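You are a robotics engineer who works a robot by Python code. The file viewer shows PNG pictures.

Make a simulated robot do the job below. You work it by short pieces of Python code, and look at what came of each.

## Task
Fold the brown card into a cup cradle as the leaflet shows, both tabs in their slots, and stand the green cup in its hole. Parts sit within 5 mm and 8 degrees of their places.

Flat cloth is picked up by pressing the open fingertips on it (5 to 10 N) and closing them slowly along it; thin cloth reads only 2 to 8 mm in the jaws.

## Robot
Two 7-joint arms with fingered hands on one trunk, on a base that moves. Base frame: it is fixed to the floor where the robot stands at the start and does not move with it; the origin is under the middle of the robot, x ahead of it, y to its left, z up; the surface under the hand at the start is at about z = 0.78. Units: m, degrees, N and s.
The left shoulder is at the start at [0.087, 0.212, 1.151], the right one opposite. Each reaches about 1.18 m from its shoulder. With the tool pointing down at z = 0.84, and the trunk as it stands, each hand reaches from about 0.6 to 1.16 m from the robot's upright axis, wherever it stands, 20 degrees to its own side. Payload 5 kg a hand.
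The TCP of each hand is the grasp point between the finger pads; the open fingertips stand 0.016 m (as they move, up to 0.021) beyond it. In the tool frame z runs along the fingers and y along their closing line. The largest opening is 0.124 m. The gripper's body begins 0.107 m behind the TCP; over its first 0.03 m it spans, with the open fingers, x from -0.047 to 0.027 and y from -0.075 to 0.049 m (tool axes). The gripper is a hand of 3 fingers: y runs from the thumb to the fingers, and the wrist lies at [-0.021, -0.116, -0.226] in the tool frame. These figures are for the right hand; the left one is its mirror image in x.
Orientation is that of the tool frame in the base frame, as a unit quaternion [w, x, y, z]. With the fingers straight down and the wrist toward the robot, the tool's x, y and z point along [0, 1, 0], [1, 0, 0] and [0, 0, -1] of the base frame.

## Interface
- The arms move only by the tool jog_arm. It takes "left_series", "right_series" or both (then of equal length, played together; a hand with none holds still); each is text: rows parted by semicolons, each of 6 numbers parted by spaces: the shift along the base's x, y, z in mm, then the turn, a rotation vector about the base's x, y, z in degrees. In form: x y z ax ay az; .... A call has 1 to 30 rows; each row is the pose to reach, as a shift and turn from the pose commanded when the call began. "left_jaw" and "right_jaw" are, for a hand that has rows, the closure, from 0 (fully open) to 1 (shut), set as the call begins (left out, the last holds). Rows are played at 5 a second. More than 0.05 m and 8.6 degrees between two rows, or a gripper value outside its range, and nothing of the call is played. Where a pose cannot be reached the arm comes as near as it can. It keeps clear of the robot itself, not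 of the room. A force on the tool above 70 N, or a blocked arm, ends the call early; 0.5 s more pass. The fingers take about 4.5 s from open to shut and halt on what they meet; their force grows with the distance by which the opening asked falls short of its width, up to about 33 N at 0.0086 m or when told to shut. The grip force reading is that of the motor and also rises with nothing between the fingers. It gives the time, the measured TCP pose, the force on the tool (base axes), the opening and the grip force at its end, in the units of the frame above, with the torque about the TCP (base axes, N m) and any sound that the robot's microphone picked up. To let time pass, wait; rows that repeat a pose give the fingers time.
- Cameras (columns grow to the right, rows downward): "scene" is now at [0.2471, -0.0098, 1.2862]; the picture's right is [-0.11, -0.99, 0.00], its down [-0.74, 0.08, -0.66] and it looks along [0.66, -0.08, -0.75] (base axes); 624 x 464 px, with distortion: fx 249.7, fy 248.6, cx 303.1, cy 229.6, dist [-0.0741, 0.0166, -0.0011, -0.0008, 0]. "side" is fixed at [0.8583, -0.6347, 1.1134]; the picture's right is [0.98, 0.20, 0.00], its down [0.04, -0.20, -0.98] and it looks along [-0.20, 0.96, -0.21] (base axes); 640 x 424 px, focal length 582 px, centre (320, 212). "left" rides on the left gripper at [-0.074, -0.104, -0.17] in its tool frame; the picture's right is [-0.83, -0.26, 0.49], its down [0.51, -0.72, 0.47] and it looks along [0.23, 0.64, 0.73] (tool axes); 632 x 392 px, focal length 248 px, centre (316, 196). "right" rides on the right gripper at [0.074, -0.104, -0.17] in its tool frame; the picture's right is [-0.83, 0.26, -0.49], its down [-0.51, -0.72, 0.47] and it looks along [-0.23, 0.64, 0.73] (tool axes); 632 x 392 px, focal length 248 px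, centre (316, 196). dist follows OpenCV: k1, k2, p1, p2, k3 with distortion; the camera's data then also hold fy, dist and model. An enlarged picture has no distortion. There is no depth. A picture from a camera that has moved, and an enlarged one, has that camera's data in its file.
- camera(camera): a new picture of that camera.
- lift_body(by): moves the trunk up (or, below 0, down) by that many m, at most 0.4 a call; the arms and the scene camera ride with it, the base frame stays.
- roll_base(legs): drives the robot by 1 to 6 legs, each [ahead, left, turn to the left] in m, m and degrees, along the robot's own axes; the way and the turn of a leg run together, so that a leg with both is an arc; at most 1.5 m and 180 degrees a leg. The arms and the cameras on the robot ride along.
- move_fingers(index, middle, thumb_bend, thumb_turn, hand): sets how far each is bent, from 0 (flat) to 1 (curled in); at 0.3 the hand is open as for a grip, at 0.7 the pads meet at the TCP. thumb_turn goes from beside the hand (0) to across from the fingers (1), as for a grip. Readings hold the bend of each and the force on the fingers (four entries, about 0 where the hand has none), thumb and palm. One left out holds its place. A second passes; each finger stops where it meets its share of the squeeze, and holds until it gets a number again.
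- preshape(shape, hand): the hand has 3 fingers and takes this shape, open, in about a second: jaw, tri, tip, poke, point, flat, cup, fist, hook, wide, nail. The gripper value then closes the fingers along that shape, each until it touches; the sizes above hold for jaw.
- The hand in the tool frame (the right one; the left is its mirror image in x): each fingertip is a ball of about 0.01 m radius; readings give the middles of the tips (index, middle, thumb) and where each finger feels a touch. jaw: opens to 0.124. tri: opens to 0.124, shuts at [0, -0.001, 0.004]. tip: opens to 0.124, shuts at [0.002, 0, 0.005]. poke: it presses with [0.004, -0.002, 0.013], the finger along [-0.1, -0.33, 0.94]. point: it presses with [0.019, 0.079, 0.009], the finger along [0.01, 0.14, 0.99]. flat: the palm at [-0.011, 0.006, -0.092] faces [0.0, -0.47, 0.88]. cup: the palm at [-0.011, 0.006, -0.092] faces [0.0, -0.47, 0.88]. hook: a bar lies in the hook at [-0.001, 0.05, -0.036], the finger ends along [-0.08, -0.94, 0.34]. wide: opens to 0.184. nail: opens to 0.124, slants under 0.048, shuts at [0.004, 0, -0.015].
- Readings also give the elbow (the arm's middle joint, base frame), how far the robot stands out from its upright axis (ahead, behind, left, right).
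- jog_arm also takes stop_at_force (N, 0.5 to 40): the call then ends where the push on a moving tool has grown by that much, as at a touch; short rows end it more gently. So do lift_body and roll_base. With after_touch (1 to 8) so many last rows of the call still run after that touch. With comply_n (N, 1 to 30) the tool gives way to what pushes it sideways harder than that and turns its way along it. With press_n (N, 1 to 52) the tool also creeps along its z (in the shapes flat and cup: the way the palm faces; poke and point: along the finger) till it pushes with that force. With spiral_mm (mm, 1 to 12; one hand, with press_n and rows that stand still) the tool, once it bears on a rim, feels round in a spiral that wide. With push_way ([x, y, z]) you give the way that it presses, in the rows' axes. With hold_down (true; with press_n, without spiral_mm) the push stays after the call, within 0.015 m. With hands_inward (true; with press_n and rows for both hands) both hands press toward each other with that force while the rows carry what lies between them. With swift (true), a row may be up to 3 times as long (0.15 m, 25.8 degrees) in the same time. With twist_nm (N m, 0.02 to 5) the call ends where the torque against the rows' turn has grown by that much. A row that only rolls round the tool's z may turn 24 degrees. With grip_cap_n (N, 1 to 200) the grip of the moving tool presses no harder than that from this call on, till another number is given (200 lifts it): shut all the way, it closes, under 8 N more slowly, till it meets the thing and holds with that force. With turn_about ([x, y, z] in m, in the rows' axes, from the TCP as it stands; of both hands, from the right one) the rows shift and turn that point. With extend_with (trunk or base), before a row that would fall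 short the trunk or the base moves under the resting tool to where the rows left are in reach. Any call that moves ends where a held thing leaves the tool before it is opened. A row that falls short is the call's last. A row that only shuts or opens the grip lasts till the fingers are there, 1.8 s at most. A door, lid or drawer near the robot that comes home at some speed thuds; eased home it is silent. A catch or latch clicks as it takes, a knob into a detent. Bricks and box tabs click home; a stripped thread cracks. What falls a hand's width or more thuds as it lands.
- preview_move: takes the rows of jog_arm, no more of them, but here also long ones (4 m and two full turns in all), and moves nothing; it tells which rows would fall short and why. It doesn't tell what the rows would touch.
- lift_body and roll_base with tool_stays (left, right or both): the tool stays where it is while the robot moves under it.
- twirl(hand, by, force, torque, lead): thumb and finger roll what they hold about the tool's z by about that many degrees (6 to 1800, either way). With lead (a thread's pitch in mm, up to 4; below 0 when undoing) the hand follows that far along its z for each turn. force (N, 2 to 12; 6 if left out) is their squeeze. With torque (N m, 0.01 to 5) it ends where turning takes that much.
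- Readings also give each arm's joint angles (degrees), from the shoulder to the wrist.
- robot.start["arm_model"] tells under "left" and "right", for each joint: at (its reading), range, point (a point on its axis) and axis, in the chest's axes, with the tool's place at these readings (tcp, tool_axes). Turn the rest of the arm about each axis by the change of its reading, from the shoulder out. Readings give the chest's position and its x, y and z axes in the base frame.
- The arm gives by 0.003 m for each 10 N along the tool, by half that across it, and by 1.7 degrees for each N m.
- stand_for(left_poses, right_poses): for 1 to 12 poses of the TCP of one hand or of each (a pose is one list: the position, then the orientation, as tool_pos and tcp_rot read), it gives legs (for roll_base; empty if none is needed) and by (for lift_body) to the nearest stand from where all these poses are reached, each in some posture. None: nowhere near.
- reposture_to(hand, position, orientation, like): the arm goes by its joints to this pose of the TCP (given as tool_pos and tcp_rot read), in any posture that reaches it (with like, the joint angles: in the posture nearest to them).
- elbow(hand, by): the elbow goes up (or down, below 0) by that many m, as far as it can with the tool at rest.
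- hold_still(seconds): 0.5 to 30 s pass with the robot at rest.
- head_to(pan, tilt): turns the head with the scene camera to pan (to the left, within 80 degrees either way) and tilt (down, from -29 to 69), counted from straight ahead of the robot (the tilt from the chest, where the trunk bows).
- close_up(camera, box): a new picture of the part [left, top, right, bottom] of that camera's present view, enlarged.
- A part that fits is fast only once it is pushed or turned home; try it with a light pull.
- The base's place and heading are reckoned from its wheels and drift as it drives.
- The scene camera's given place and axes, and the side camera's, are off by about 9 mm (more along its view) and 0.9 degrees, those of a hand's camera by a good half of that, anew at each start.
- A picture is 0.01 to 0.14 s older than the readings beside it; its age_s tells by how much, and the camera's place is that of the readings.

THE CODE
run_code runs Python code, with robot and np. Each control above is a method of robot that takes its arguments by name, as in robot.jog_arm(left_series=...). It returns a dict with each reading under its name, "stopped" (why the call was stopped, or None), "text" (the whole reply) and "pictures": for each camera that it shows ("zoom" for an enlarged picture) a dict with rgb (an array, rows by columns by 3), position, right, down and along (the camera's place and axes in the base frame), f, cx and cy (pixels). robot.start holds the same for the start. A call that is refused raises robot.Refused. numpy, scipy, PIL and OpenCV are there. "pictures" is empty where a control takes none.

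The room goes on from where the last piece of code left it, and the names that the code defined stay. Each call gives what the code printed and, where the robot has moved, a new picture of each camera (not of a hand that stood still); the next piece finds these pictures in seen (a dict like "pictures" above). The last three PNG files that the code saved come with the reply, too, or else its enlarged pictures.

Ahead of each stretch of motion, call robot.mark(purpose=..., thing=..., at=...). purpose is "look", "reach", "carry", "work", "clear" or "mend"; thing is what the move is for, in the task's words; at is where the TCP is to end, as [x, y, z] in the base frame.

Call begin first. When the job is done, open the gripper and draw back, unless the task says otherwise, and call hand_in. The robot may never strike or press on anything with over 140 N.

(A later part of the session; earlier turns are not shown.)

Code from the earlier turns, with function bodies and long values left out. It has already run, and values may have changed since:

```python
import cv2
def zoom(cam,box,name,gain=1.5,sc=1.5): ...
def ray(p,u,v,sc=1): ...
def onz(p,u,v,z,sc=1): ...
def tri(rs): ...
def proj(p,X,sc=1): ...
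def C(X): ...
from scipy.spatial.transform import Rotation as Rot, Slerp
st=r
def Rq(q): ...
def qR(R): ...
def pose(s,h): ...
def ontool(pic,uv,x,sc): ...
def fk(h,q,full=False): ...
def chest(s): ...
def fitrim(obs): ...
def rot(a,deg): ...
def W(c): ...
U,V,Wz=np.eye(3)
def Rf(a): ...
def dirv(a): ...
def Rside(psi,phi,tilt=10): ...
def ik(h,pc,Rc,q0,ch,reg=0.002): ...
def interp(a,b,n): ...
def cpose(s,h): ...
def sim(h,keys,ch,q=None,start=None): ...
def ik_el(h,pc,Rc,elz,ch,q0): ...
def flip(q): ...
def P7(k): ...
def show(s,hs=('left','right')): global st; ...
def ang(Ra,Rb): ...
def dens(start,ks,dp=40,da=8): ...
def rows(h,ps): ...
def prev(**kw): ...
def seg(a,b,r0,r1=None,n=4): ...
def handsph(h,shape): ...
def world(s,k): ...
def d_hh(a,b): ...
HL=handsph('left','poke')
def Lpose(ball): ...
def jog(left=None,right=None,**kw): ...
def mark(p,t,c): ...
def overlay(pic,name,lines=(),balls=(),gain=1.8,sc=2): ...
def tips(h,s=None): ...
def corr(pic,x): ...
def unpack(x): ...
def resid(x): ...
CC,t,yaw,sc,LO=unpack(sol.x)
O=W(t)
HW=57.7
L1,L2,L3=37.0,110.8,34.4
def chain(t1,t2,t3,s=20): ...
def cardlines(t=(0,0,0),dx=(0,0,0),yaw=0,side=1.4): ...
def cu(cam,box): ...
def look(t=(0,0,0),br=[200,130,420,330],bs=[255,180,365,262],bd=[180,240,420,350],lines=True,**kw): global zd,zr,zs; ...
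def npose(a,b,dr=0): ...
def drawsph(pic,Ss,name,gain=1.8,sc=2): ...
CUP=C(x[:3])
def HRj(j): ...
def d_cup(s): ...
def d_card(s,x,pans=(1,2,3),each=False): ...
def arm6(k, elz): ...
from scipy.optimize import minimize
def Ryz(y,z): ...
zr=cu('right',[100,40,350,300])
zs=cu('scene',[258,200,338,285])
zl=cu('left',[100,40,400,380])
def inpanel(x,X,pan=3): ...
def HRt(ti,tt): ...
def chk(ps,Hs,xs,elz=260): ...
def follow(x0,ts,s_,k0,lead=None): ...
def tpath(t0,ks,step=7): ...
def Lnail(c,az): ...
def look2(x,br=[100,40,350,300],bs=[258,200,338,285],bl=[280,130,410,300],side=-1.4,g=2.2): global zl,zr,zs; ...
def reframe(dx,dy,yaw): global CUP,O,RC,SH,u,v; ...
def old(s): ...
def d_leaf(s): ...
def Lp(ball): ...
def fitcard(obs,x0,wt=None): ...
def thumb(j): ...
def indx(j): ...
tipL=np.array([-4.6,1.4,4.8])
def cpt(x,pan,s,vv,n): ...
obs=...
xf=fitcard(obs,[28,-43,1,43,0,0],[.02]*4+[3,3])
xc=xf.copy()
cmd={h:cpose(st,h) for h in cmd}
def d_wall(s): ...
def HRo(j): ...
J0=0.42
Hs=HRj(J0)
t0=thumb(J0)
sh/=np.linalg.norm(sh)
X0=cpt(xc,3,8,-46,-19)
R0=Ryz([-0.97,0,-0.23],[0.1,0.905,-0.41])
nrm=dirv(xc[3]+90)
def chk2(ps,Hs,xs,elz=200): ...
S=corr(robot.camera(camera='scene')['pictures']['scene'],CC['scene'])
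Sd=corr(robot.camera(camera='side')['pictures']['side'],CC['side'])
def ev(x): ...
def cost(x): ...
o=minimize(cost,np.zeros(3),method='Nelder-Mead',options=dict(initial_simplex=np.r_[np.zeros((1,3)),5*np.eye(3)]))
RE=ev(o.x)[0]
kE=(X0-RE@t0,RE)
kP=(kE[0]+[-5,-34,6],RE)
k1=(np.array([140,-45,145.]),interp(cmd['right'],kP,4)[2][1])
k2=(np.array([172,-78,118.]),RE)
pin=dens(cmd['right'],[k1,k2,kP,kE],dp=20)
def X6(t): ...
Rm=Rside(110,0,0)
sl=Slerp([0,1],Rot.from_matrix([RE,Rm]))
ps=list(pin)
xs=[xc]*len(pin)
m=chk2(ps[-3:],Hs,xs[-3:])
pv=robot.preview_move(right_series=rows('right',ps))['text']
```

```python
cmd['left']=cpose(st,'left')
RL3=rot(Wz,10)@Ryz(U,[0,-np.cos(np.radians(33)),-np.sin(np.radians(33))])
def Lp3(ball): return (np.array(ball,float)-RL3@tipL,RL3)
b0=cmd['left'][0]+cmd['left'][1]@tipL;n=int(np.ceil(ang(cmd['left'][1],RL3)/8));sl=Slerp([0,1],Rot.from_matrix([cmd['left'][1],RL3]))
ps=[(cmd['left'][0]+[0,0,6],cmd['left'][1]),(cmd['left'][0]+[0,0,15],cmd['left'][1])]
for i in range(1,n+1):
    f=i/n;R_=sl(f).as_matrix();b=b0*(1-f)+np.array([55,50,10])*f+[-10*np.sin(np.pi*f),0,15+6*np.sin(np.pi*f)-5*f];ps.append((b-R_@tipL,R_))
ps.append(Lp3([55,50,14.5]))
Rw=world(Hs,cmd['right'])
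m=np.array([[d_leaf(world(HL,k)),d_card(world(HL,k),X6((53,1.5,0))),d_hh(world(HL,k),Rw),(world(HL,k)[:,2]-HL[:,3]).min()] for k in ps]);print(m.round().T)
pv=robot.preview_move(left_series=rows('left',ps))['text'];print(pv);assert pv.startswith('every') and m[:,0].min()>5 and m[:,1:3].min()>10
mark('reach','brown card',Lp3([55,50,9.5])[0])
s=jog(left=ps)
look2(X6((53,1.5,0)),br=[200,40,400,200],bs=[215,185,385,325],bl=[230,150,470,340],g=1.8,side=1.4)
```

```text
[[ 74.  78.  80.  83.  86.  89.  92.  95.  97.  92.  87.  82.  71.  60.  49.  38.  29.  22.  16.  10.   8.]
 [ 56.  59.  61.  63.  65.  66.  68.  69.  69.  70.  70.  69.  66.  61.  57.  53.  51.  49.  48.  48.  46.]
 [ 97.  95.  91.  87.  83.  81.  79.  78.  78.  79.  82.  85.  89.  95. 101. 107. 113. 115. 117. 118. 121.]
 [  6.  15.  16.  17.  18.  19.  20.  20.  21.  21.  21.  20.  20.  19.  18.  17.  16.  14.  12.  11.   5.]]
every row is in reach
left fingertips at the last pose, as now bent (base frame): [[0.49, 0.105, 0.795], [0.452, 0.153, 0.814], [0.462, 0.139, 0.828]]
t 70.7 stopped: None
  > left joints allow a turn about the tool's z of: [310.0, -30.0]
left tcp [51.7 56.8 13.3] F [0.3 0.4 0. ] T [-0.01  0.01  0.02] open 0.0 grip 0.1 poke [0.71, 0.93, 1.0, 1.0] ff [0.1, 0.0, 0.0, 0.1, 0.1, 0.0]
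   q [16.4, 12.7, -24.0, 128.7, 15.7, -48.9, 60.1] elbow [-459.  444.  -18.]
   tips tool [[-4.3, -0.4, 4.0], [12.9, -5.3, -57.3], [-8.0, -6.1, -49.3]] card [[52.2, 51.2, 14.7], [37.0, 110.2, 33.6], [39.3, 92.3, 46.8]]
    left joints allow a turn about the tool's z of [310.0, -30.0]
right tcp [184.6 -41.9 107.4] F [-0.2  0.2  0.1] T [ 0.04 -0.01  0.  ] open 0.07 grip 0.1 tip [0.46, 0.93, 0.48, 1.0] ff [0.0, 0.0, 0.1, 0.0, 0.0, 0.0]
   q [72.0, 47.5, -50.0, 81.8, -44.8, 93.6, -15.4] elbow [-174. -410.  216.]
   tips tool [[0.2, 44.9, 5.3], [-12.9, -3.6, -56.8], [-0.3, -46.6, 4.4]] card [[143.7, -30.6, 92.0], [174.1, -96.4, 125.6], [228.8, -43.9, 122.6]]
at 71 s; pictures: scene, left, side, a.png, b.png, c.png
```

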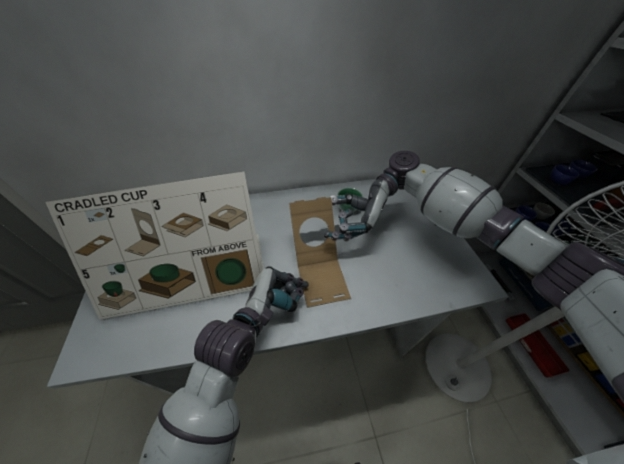

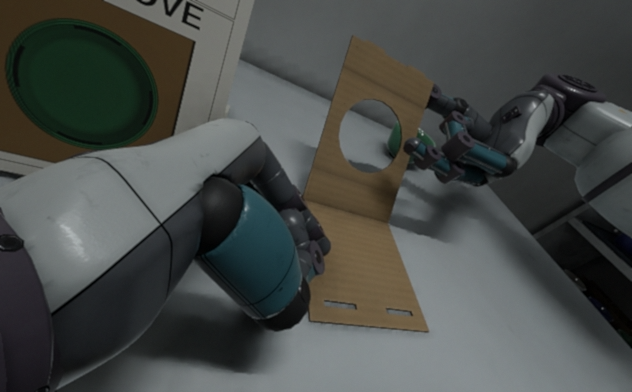

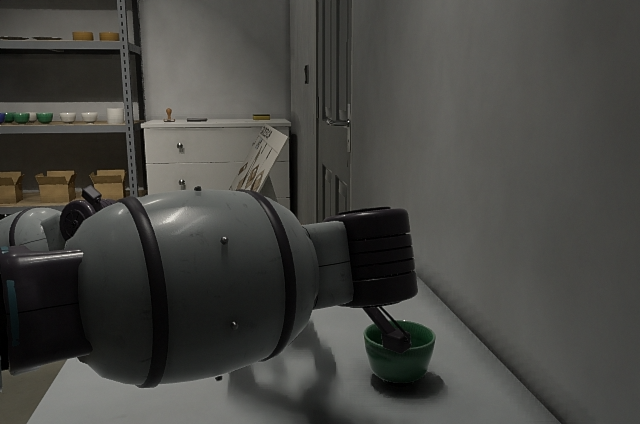

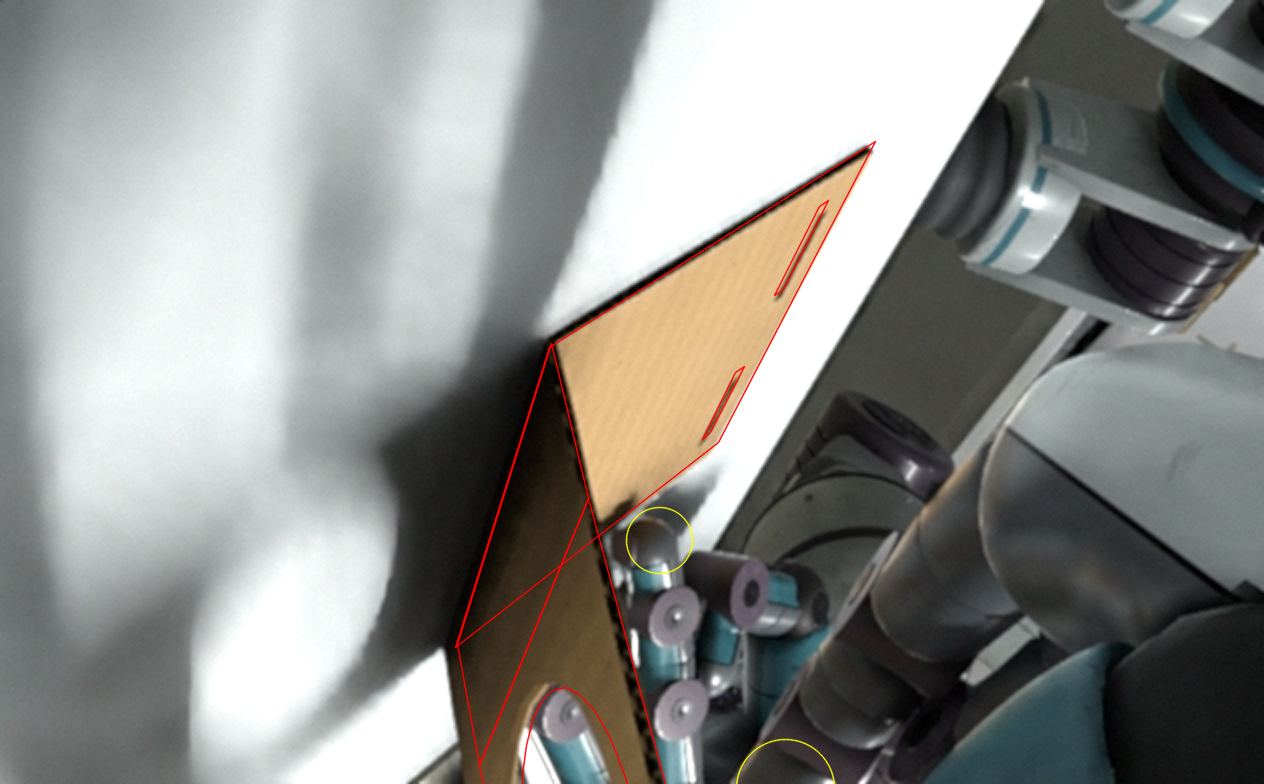

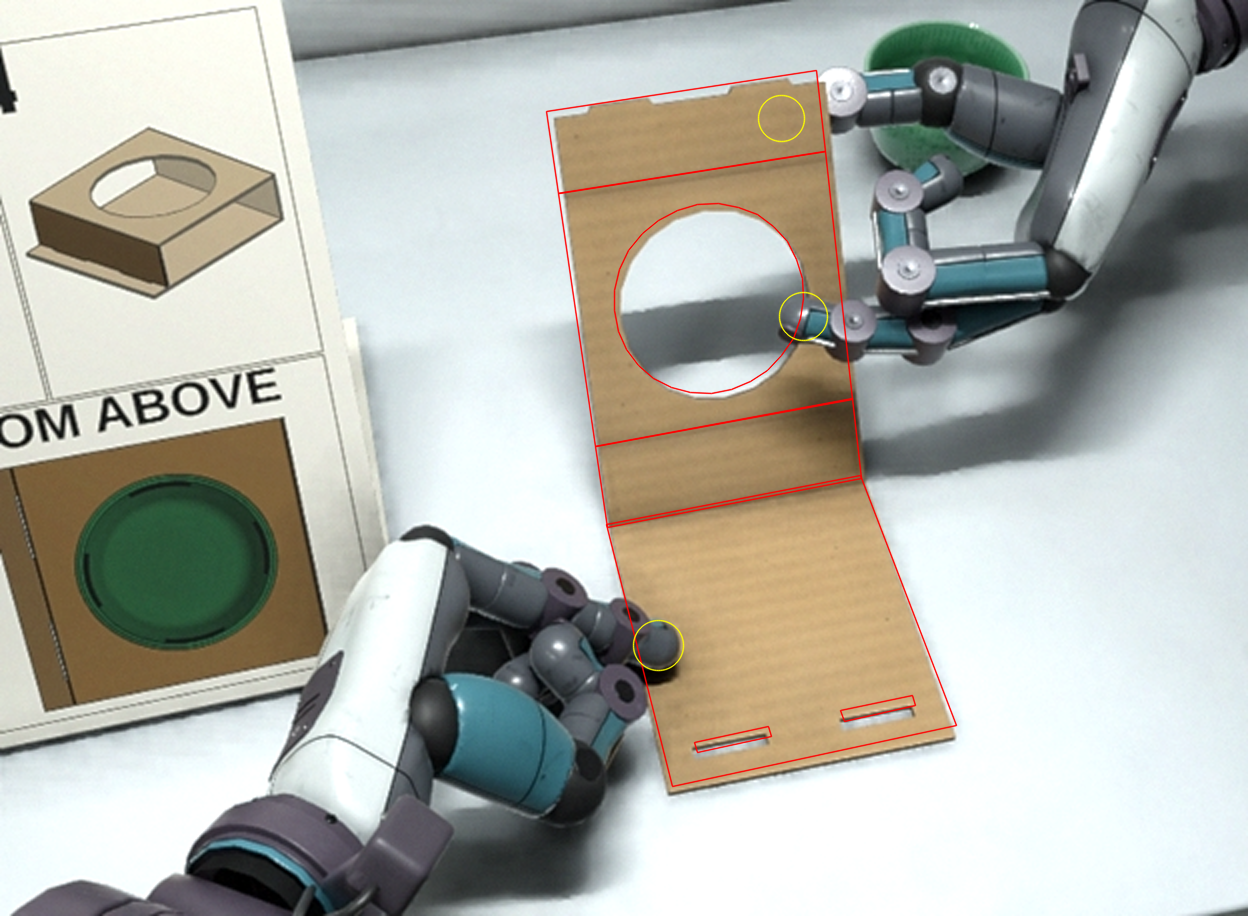

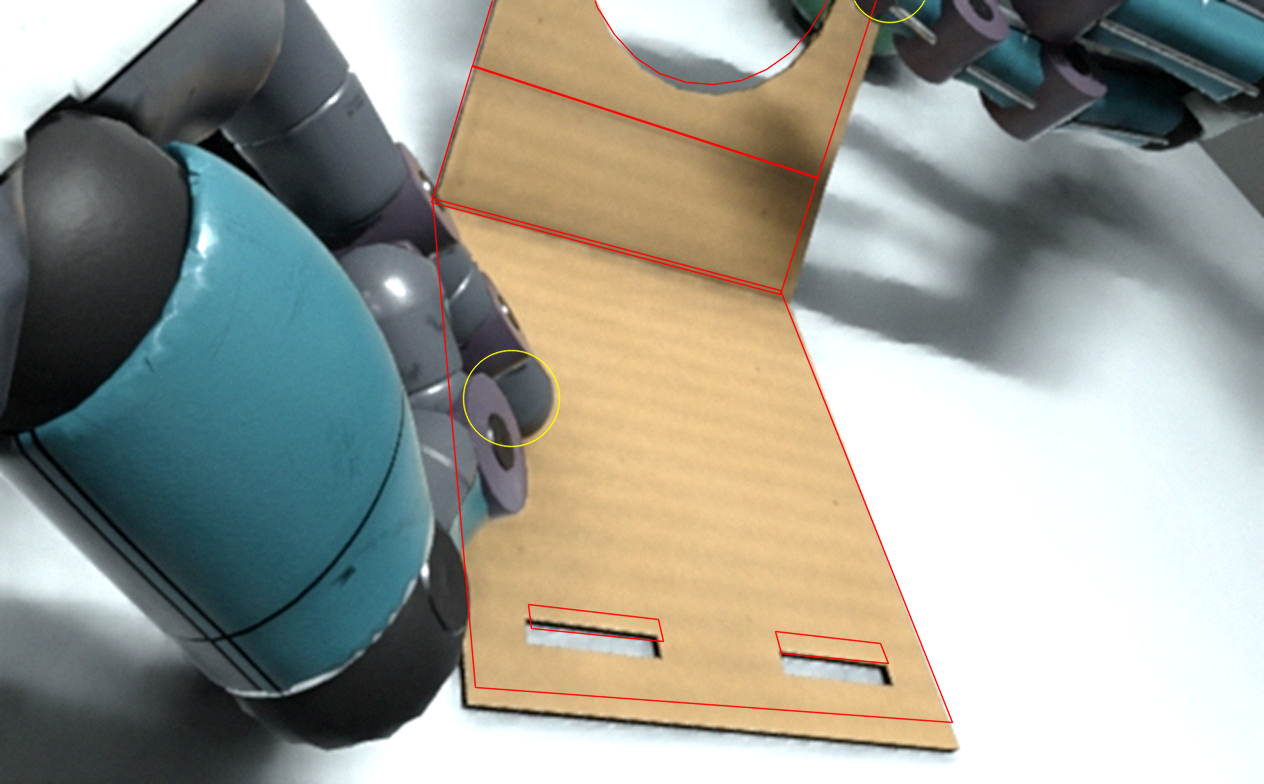

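```python
mark('work','brown card',Lp3([53,50,9.5])[0])
k=(cmd['left'][0]+[1,-0.7,-4.5],cmd['left'][1])
s=jog(left=[k]*7,press_n=12,push_way=[0,0,-1],hold_down=True)
look2(None,br=[200,40,400,340],bs=[270,190,370,315],bl=[280,20,460,345],g=1.8,side=1.4)
```

```text
t 72.3 stopped: None
  > left joints allow a turn about the tool's z of: [310.0, -30.0]
left tcp [51.9 56.6 10.9] F [ 0.1  0.5 12.8] T [-0.14 -0.07 -0.01] open 0.0 grip 0.0 poke [0.71, 0.93, 1.0, 1.0] ff [12.8, 0.1, 0.0, 0.1, 0.1, 0.1]
   q [16.2, 12.7, -23.9, 128.1, 16.0, -47.7, 59.8] elbow [-462.  447.  -21.]
   tips tool [[-4.3, -0.4, 4.0], [12.9, -5.3, -57.3], [-8.0, -6.1, -49.3]] card [[52.4, 50.9, 12.4], [36.9, 110.1, 30.6], [39.2, 92.3, 44.0]]
    left_mean force [0.04, 0.6, 13.73]
    left_still pressing with 12
    left_touch [[0.0025, 0.003, 0.012], None, None]
    left joints allow a turn about the tool's z of [310.0, -30.0]
right tcp [183.7 -41.2 108.2] F [ 0.  -0.2 -0.6] T [-0.03  0.03  0.  ] open 0.07 grip 0.2 tip [0.46, 0.93, 0.48, 1.0] ff [0.0, 0.0, 0.0, 0.0, 0.0, 0.0]
   q [72.0, 47.5, -50.0, 81.8, -44.8, 93.6, -15.4] elbow [-174. -411.  216.]
   tips tool [[0.2, 44.9, 5.3], [-12.9, -3.6, -56.8], [-0.3, -46.6, 4.4]] card [[142.7, -29.9, 92.8], [173.2, -95.7, 126.4], [227.9, -43.2, 123.4]]
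    right_mean force [0.17, 0.18, 0.09]
at 72 s; pictures: scene, side, a.png, b.png, c.png
```

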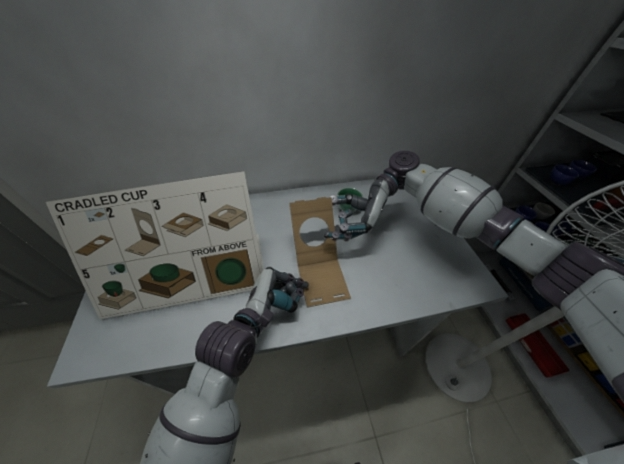

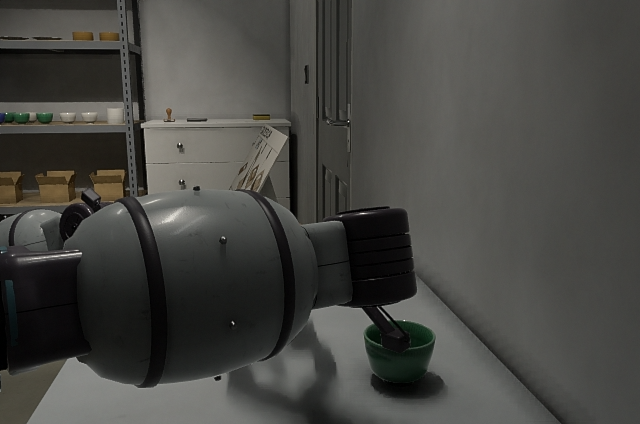

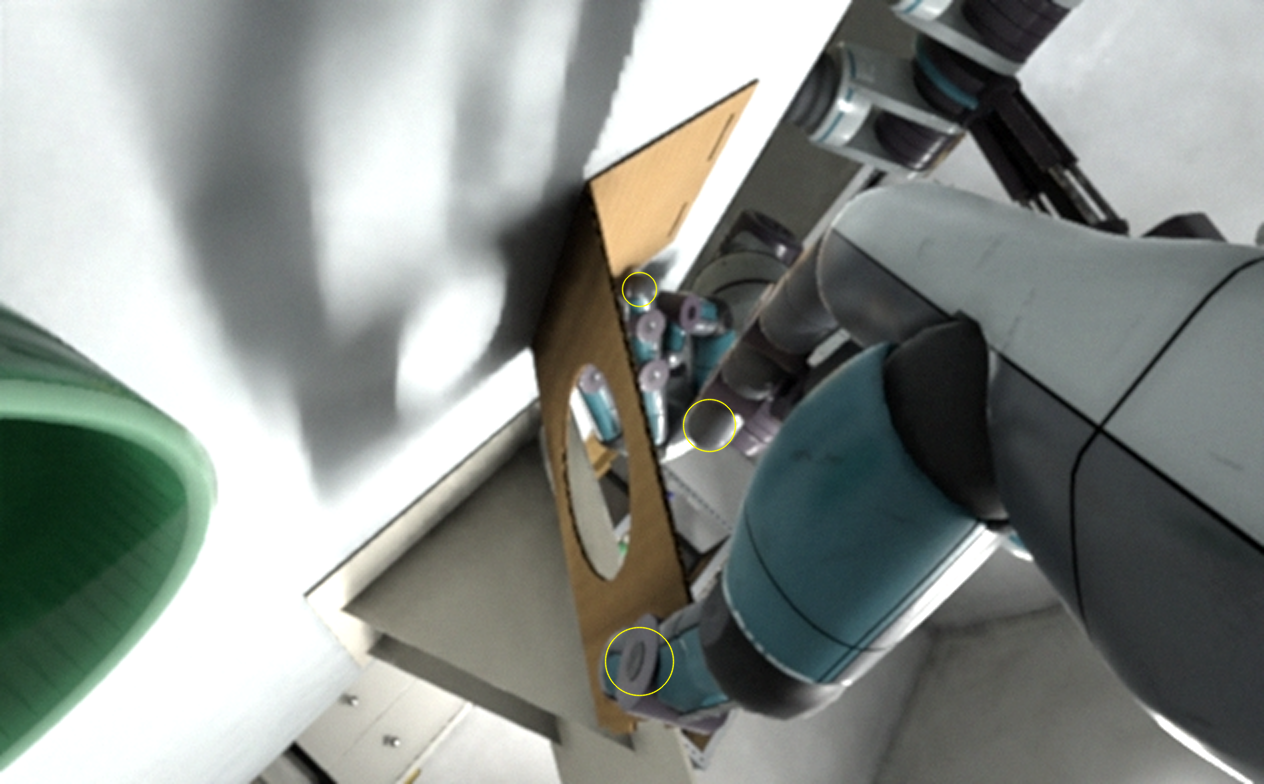

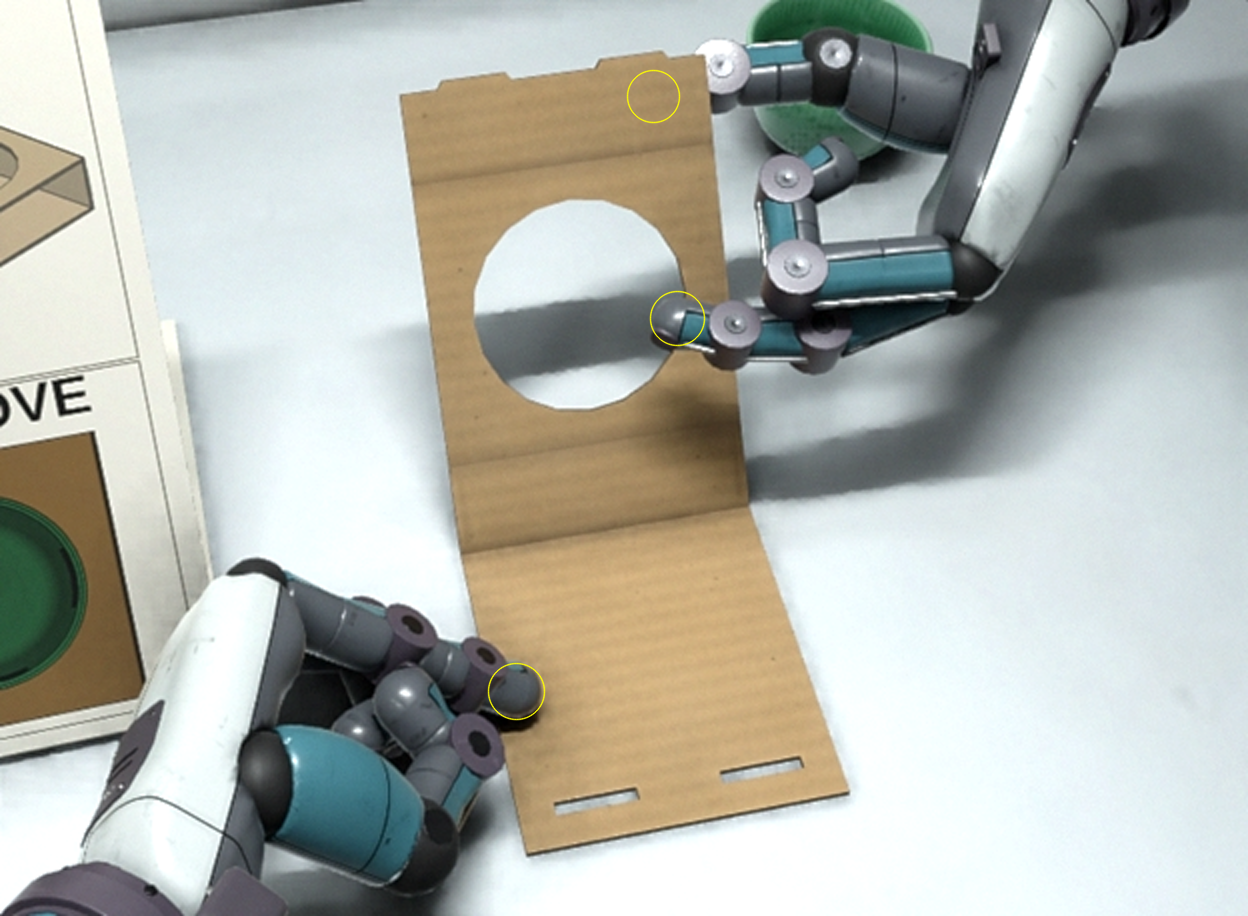

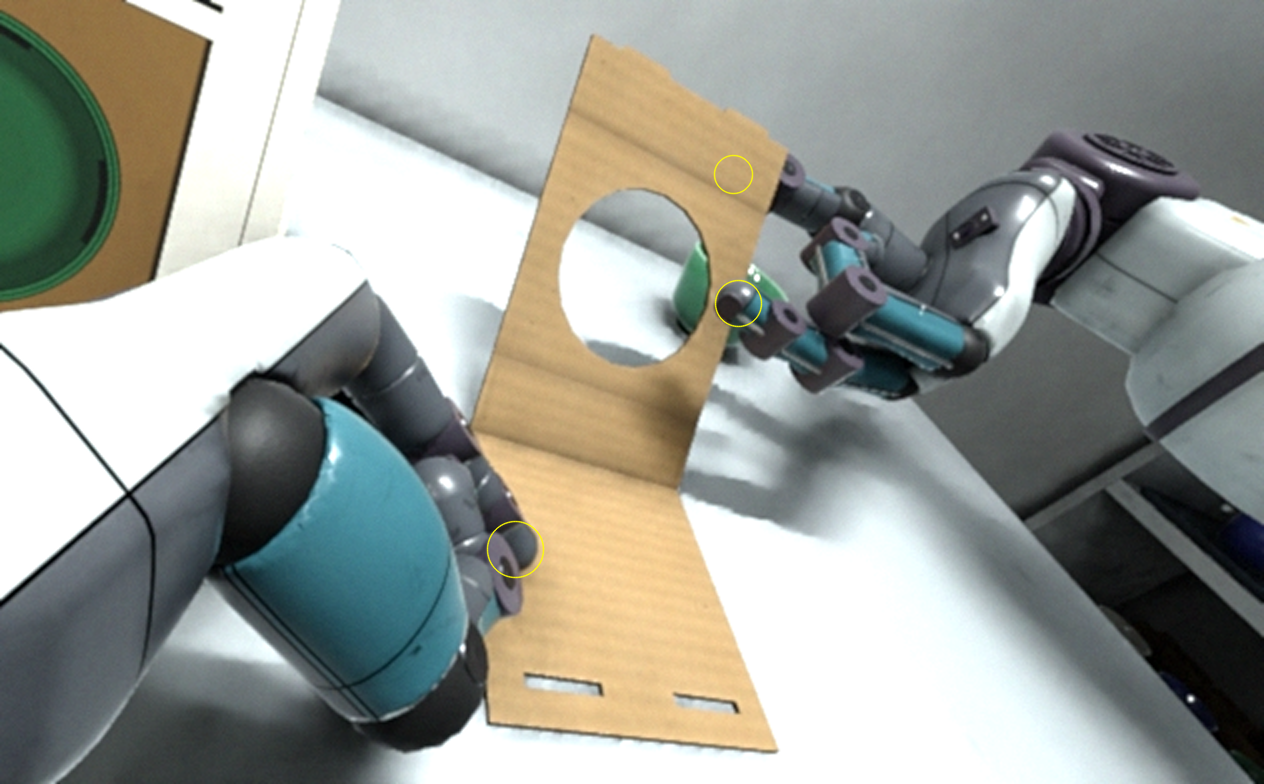

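```python
obs=[(zr,(759,82),(0,0,-HW,1.4)),(zr,(588,181),(1,0,-HW,0)),(zr,(533,349),(1,0,HW,-1.4)),(zr,(601,726),(3,L3,HW,-1.4)),
(zs,(400,95),(3,L3,HW,1.4)),(zs,(703,55),(3,L3,-HW,1.4)),(zs,(749,505),(1,.5,-HW,1.4)),(zs,(461,554),(1,.5,HW,1.4)),(zs,(413,186),(3,0,HW,1.4)),(zs,(849,792),(0,0,-HW,1.4)),(zs,(526,853),(0,0,HW,1.4)),
(zl,(489,722),(0,0,HW,1.4)),(zl,(777,750),(0,0,-HW,1.4)),(zl,(679,488),(1,.5,-HW,1.4)),(zl,(593,36),(3,L3,HW,1.4)),(zl,(788,151),(3,L3,-HW,1.4))]
xf=fitcard(obs,[-3,0,-1,53,0,0],[.02]*4+[3,3])
reframe(*xf[:3]);xf[:3]=0;cmd={h:cpose(st,h) for h in cmd}
print(inpanel(xf,tips('right')[2]),tips('left')[0])
def thumb(j): return np.array([0,-(10.5+62.3*(1-j)),3.4])
J1=0.86
ps=[];xs=[];js=[];Rs_=cmd['right'][1]
t1s=[57,62,68,75,82,89,96,103,110,117,124,131,137,141,142,142]
for i,t1 in enumerate(t1s):
    j=min(J1,J0+(J1-J0)*(i+1)/6);t2=min(10.5,1+(t1-54)*0.2);x=X6((t1,t2,1));psi=t1+t2+1
    f=min(1,(i+1)/6);R_=Slerp([0,1],Rot.from_matrix([Rs_,Rside(max(112,min(psi+8,148)),2,0)]))(f).as_matrix()
    ps.append((cpt(x,3,16+5*f,-43-3*f,-11.7)-R_@thumb(j),R_));xs.append(x);js.append(j)
back=[]
for f in (.2,.4,.6,.8,1):
    x=X6((142-21*f,10.5-1.5*f,1));R_=Rside(148-14*f,2+21*f,0);back.append(((cpt(x,3,21+2.5*f,-46-2*f,-11.7)-R_@thumb(J1),R_),x))
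ps+=[b[0] for b in back];xs+=[b[1] for b in back];js+=[J1]*5
m=np.array([chk2([k],HRj(j),[x],180)[0] for k,x,j in zip(ps,xs,js)])
prev(right=ps)
```

```text
card [-3.44  2.54 -1.45 52.92  0.01  0.  ] res [-0.2 -0.4 -0.4 -0.  -0.9 -2.3 -0.6  0.2 -0.7 -2.2 -0.1 -2.7 -0.3  1.4 -0.3  1.3 -0.9 -1.6 -0.2 -0.4 -0.2 -0.   0.5  0.3  0.5  0.7 -0.9  3.   1.
 -0.9  0.2 -0.8]
[ 17.7813 -39.8852 -12.0651] [54.6347 49.7411 12.3801]
[180. -43. 119.] [57.  2.  1.] card -1 thumb -3 cup 39 tab 74 wall 145 left 130 L-card 45 q6 103
[170. -45. 130.] [62.  3.  1.] card 1 thumb -2 cup 45 tab 83 wall 148 left 136 L-card 45 q6 104
[157. -46. 141.] [68.  4.  1.] card 2 thumb -1 cup 53 tab 91 wall 156 left 141 L-card 45 q6 105
[139. -47. 151.] [75.  5.  1.] card 4 thumb -0 cup 62 tab 98 wall 168 left 145 L-card 44 q6 105
[121. -48. 157.] [82.  7.  1.] card 6 thumb -0 cup 70 tab 103 wall 181 left 148 L-card 44 q6 106
[101. -49. 161.] [89.  8.  1.] card 8 thumb -0 cup 77 tab 104 wall 194 left 149 L-card 42 q6 106
[ 78. -49. 158.] [96.  9.  1.] card 8 thumb -0 cup 92 tab 106 wall 220 left 140 L-card 41 q6 104
[ 56. -49. 150.] [103.  10.   1.] card 8 thumb -0 cup 111 tab 101 wall 245 left 130 L-card 36 q6 101
[ 38. -49. 141.] [110.  10.   1.] card 8 thumb -0 cup 128 tab 89 wall 262 left 122 L-card 30 q6 98
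[ 22. -49. 129.] [117.  10.   1.] card 8 thumb -0 cup 145 tab 76 wall 281 left 115 L-card 24 q6 95
[  7. -49. 116.] [124.  10.   1.] card 8 thumb -0 cup 161 tab 61 wall 300 left 110 L-card 18 q6 91
[ -8. -49. 101.] [131.  10.   1.] card 8 thumb -0 cup 173 tab 46 wall 317 left 107 L-card 12 q6 88
[-19. -49.  88.] [137.  10.   1.] card 8 thumb -0 cup 178 tab 33 wall 329 left 108 L-card 7 q6 87
[-26. -49.  78.] [141.  10.   1.] card 7 thumb -0 cup 180 tab 23 wall 336 left 109 L-card 3 q6 87
[-28. -49.  76.] [142.  10.   1.] card 7 thumb -0 cup 181 tab 21 wall 338 left 109 L-card 2 q6 87
[-28. -49.  76.] [142.  10.   1.] card 7 thumb -0 cup 181 tab 21 wall 338 left 109 L-card 2 q6 87
[-21. -50.  87.] [138.  10.   1.] card 8 thumb -0 cup 161 tab 28 wall 319 left 109 L-card 7 q6 91
[-14. -50.  98.] [134.  10.   1.] card 8 thumb -0 cup 141 tab 35 wall 300 left 110 L-card 11 q6 95
[ -6. -50. 108.] [129.  10.   1.] card 8 thumb -0 cup 122 tab 40 wall 282 left 112 L-card 14 q6 99
[  3. -51. 118.] [125.   9.   1.] card 8 thumb -0 cup 102 tab 45 wall 265 left 114 L-card 17 q6 102
[ 13. -51. 126.] [121.   9.   1.] card 8 thumb -0 cup 83 tab 49 wall 249 left 117 L-card 21 q6 106
every row is in reach
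right fingertips at the last pose, as now bent (base frame): [[0.452, -0.014, 0.878], [0.515, -0.057, 0.904], [0.515, 0.008, 0.942]]
at 72 s; pictures: scene, side
```

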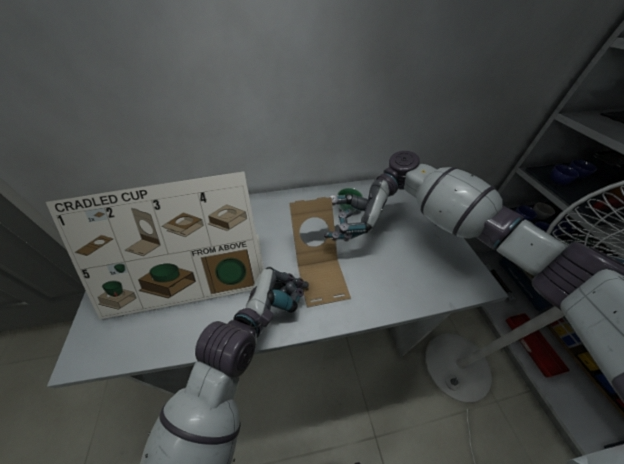

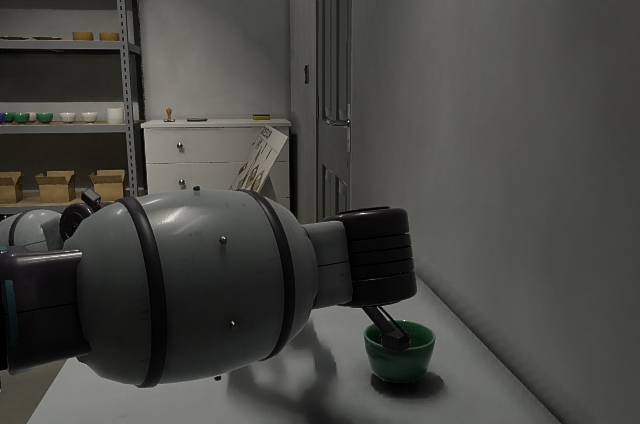

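```python
mark('work','brown card',ps[14][0])
s=jog(right=ps[:15],right_jaw=J1)
look2(X6((142,10.5,1)),br=[40,20,400,340],bs=[265,240,385,340],bl=[280,150,560,392],g=1.8,side=-1.4)
```

```text
t 76.5 stopped: None
  > right joints allow a turn about the tool's z of: [270.0, -120.0]
left tcp [55.1 54.8  9.9] F [-3.8 -0.2 11.2] T [-0.11 -0.08 -0.03] open 0.0 grip 0.0 poke [0.71, 0.93, 1.0, 1.0] ff [11.0, 0.1, 0.0, 0.1, 0.0, 0.1]
   q [16.3, 12.7, -24.0, 128.2, 16.1, -47.9, 59.8] elbow [-468.  432.  -19.]
   tips tool [[-4.3, -0.4, 4.0], [12.9, -5.3, -57.3], [-8.1, -5.0, -49.2]] card [[55.8, 49.2, 11.4], [39.0, 108.0, 29.7], [42.8, 90.3, 43.1]]
    left_still pressing with 12
    left_touch [[0.0023, 0.0041, 0.0125], None, None]
right tcp [-25.4 -50.5  76.1] F [ 0.7 -0.4  0.4] T [ 0.02 -0.03  0.  ] open 0.0168 grip 0.0 tip [0.63, 0.93, 0.64, 1.0] ff [0.0, 0.0, 0.0, 0.0, 0.3, 0.1]
   q [46.0, 69.3, -41.3, 116.3, -55.9, 72.3, -53.8] elbow [-333. -521.  272.]
   tips tool [[2.6, 17.5, 5.3], [-12.9, -3.6, -56.8], [-0.3, -18.8, 3.6]] card [[-32.7, -45.1, 60.0], [-32.4, -107.7, 84.9], [-15.8, -46.8, 92.3]]
    right joints allow a turn about the tool's z of [270.0, -120.0]
at 77 s; pictures: scene, right, side, a.png, b.png, c.png
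```

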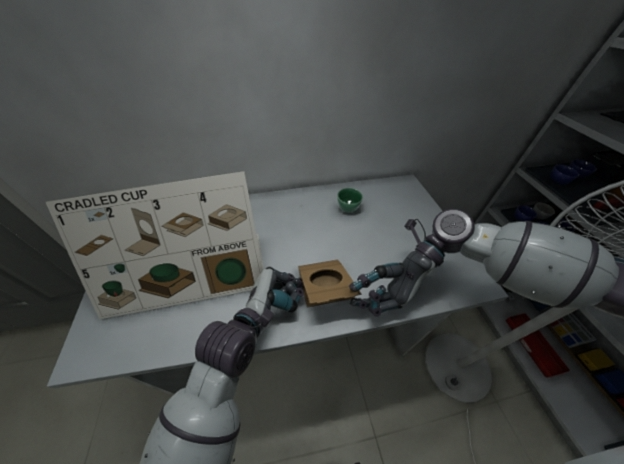

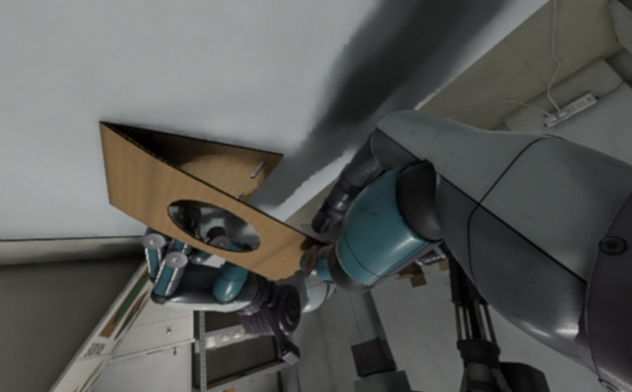

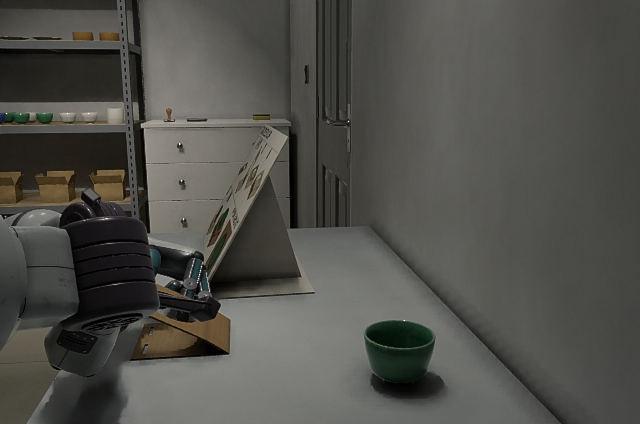

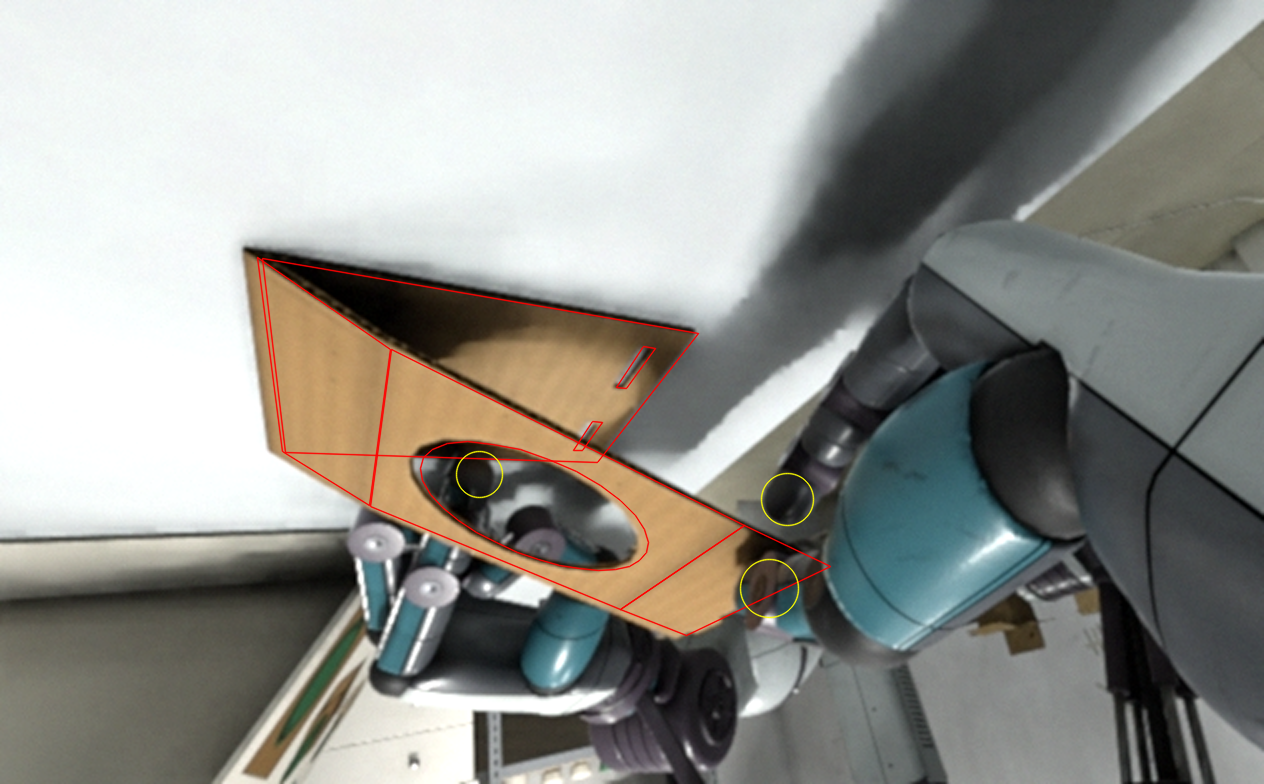

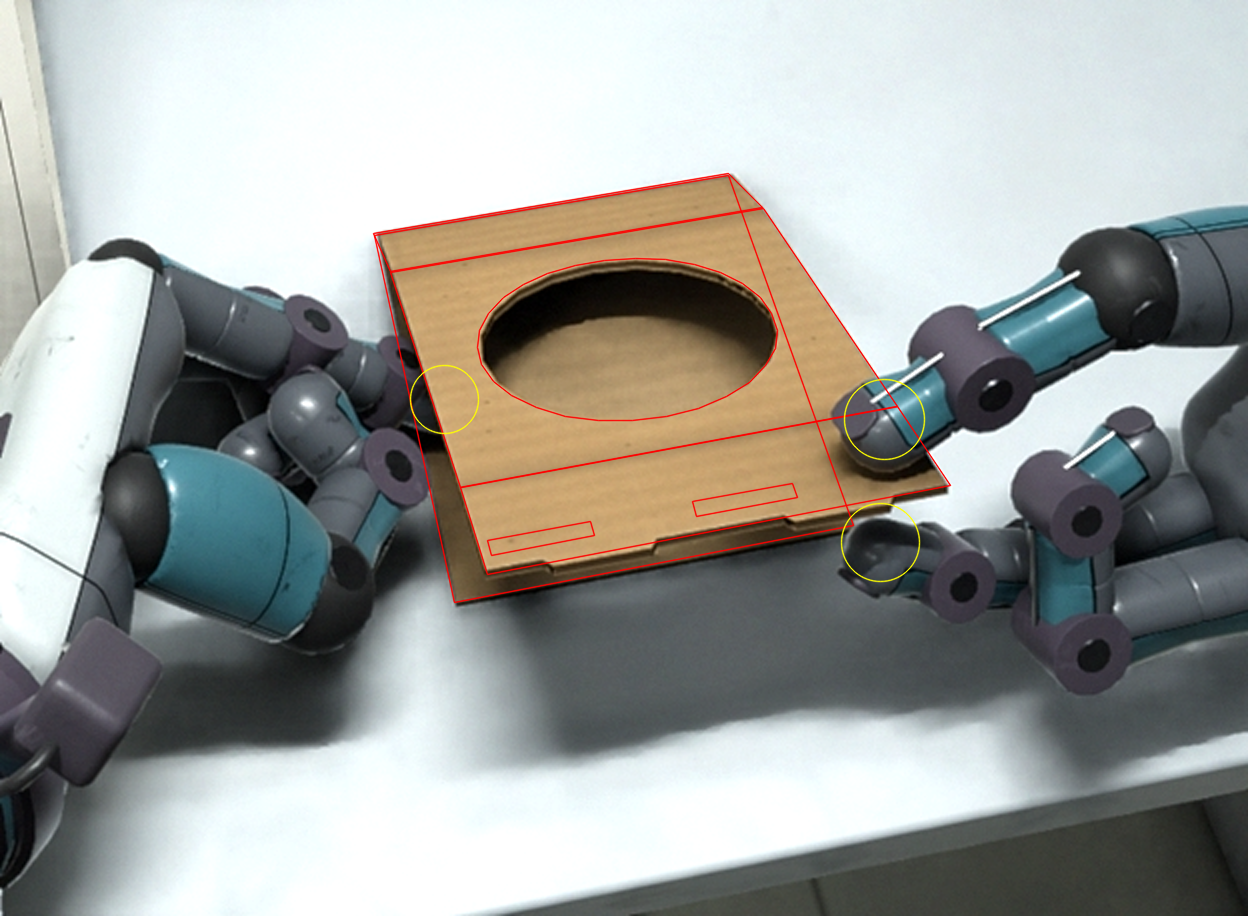

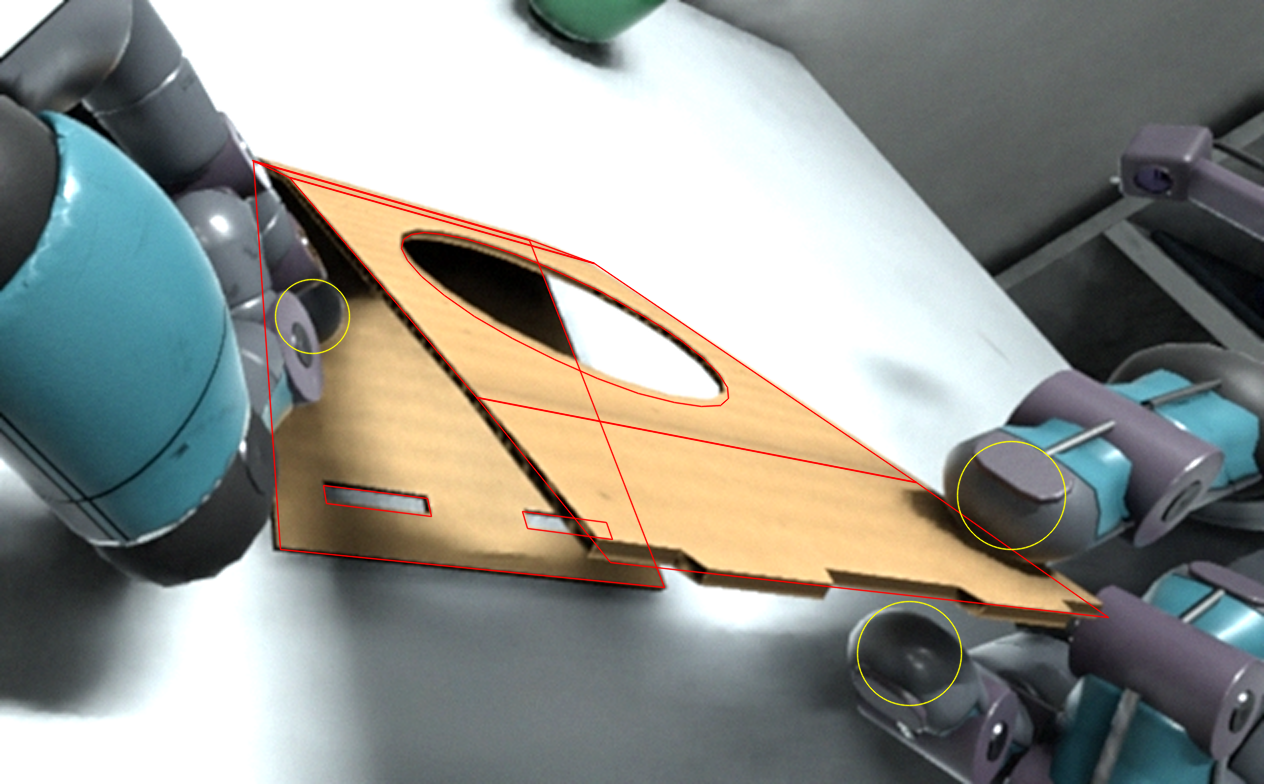

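```python
tt=np.array([-0.3,-18.8,3.6]);ps=[];xs=[]
for f in (.15,.35,.6,.82,1):
    x=X6((142-21*f,10.5-2.5*f,1));R_=Rside(148-17*f,2+21*f,0);ps.append((cpt(x,3,21+2*f,-46-1.5*f,-11.7)-R_@tt,R_));xs.append(x)
m=chk2(ps,HRj(J1),xs,220);assert m[:,2].min()>15 and m[:,3].min()>15
pv=robot.preview_move(right_series=rows('right',ps))['text'];print(pv);assert pv.startswith('every')
mark('reach','brown card',ps[-1][0])
s=jog(right=ps)
print([inpanel(xs[-1],X) for X in tips('right')])
look2(xs[-1],br=[40,20,400,340],bs=[265,225,385,325],bl=[280,110,600,360],g=1.8,side=-1.4)
```

```text
[-23. -50.  85.] [139.  10.   1.] card 8 thumb 0 cup 165 tab 27 wall 323 left 109 L-card 6 q6 85
[-15. -50.  96.] [135.  10.   1.] card 8 thumb 0 cup 145 tab 34 wall 303 left 110 L-card 10 q6 89
[ -4. -50. 109.] [129.   9.   1.] card 8 thumb 0 cup 119 tab 41 wall 281 left 112 L-card 14 q6 95
[  6. -51. 120.] [125.   8.   1.] card 8 thumb 0 cup 97 tab 47 wall 263 left 115 L-card 18 q6 99
[ 15. -51. 128.] [121.   8.   1.] card 8 thumb 0 cup 79 tab 50 wall 249 left 118 L-card 21 q6 103
every row is in reach
right fingertips at the last pose, as now bent (base frame): [[0.472, -0.005, 0.898], [0.516, -0.056, 0.905], [0.498, 0.003, 0.923]]
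t 77.9 stopped: None
  > right joints allow a turn about the tool's z of: [50.0, -150.0]
left tcp [54.8 55.  10.2] F [-3.1  1.1 11.7] T [-0.08 -0.04 -0.03] open 0.0 grip 0.0 poke [0.71, 0.93, 1.0, 1.0] ff [11.1, 0.0, 0.1, 0.0, 0.0, 0.0]
   q [16.2, 12.7, -23.9, 128.3, 16.0, -47.9, 59.8] elbow [-469.  435.  -21.]
   tips tool [[-3.8, 1.7, 3.7], [12.9, -5.3, -57.3], [-8.1, -5.0, -49.2]] card [[57.5, 50.3, 11.4], [38.7, 108.2, 29.9], [42.5, 90.5, 43.3]]
    left_still pressing with 12
    left_touch [[0.0027, 0.0049, 0.0133], None, None]
right tcp [ 16.8 -51.2 126.9] F [0.2 0.2 0.7] T [-0.02 -0.02 -0.01] open 0.0168 grip 0.1 tip [0.63, 0.93, 0.64, 1.0] ff [0.1, 0.0, 0.0, 0.1, 0.2, 0.1]
   q [57.9, 54.7, -44.3, 97.6, -41.6, 101.5, -51.2] elbow [-242. -460.  199.]
   tips tool [[2.6, 17.5, 5.3], [-12.9, -3.6, -56.8], [-0.3, -18.8, 3.6]] card [[3.7, -45.5, 115.1], [26.6, -108.5, 121.9], [29.8, -47.9, 140.5]]
    right joints allow a turn about the tool's z of [50.0, -150.0]
[array([ 18.5936, -45.5128,  24.1943]), array([   9.0604, -108.5495,    2.3457]), array([ 21.2601, -47.8796, -12.0863])]
at 78 s; pictures: scene, right, side, a.png, b.png, c.png
```

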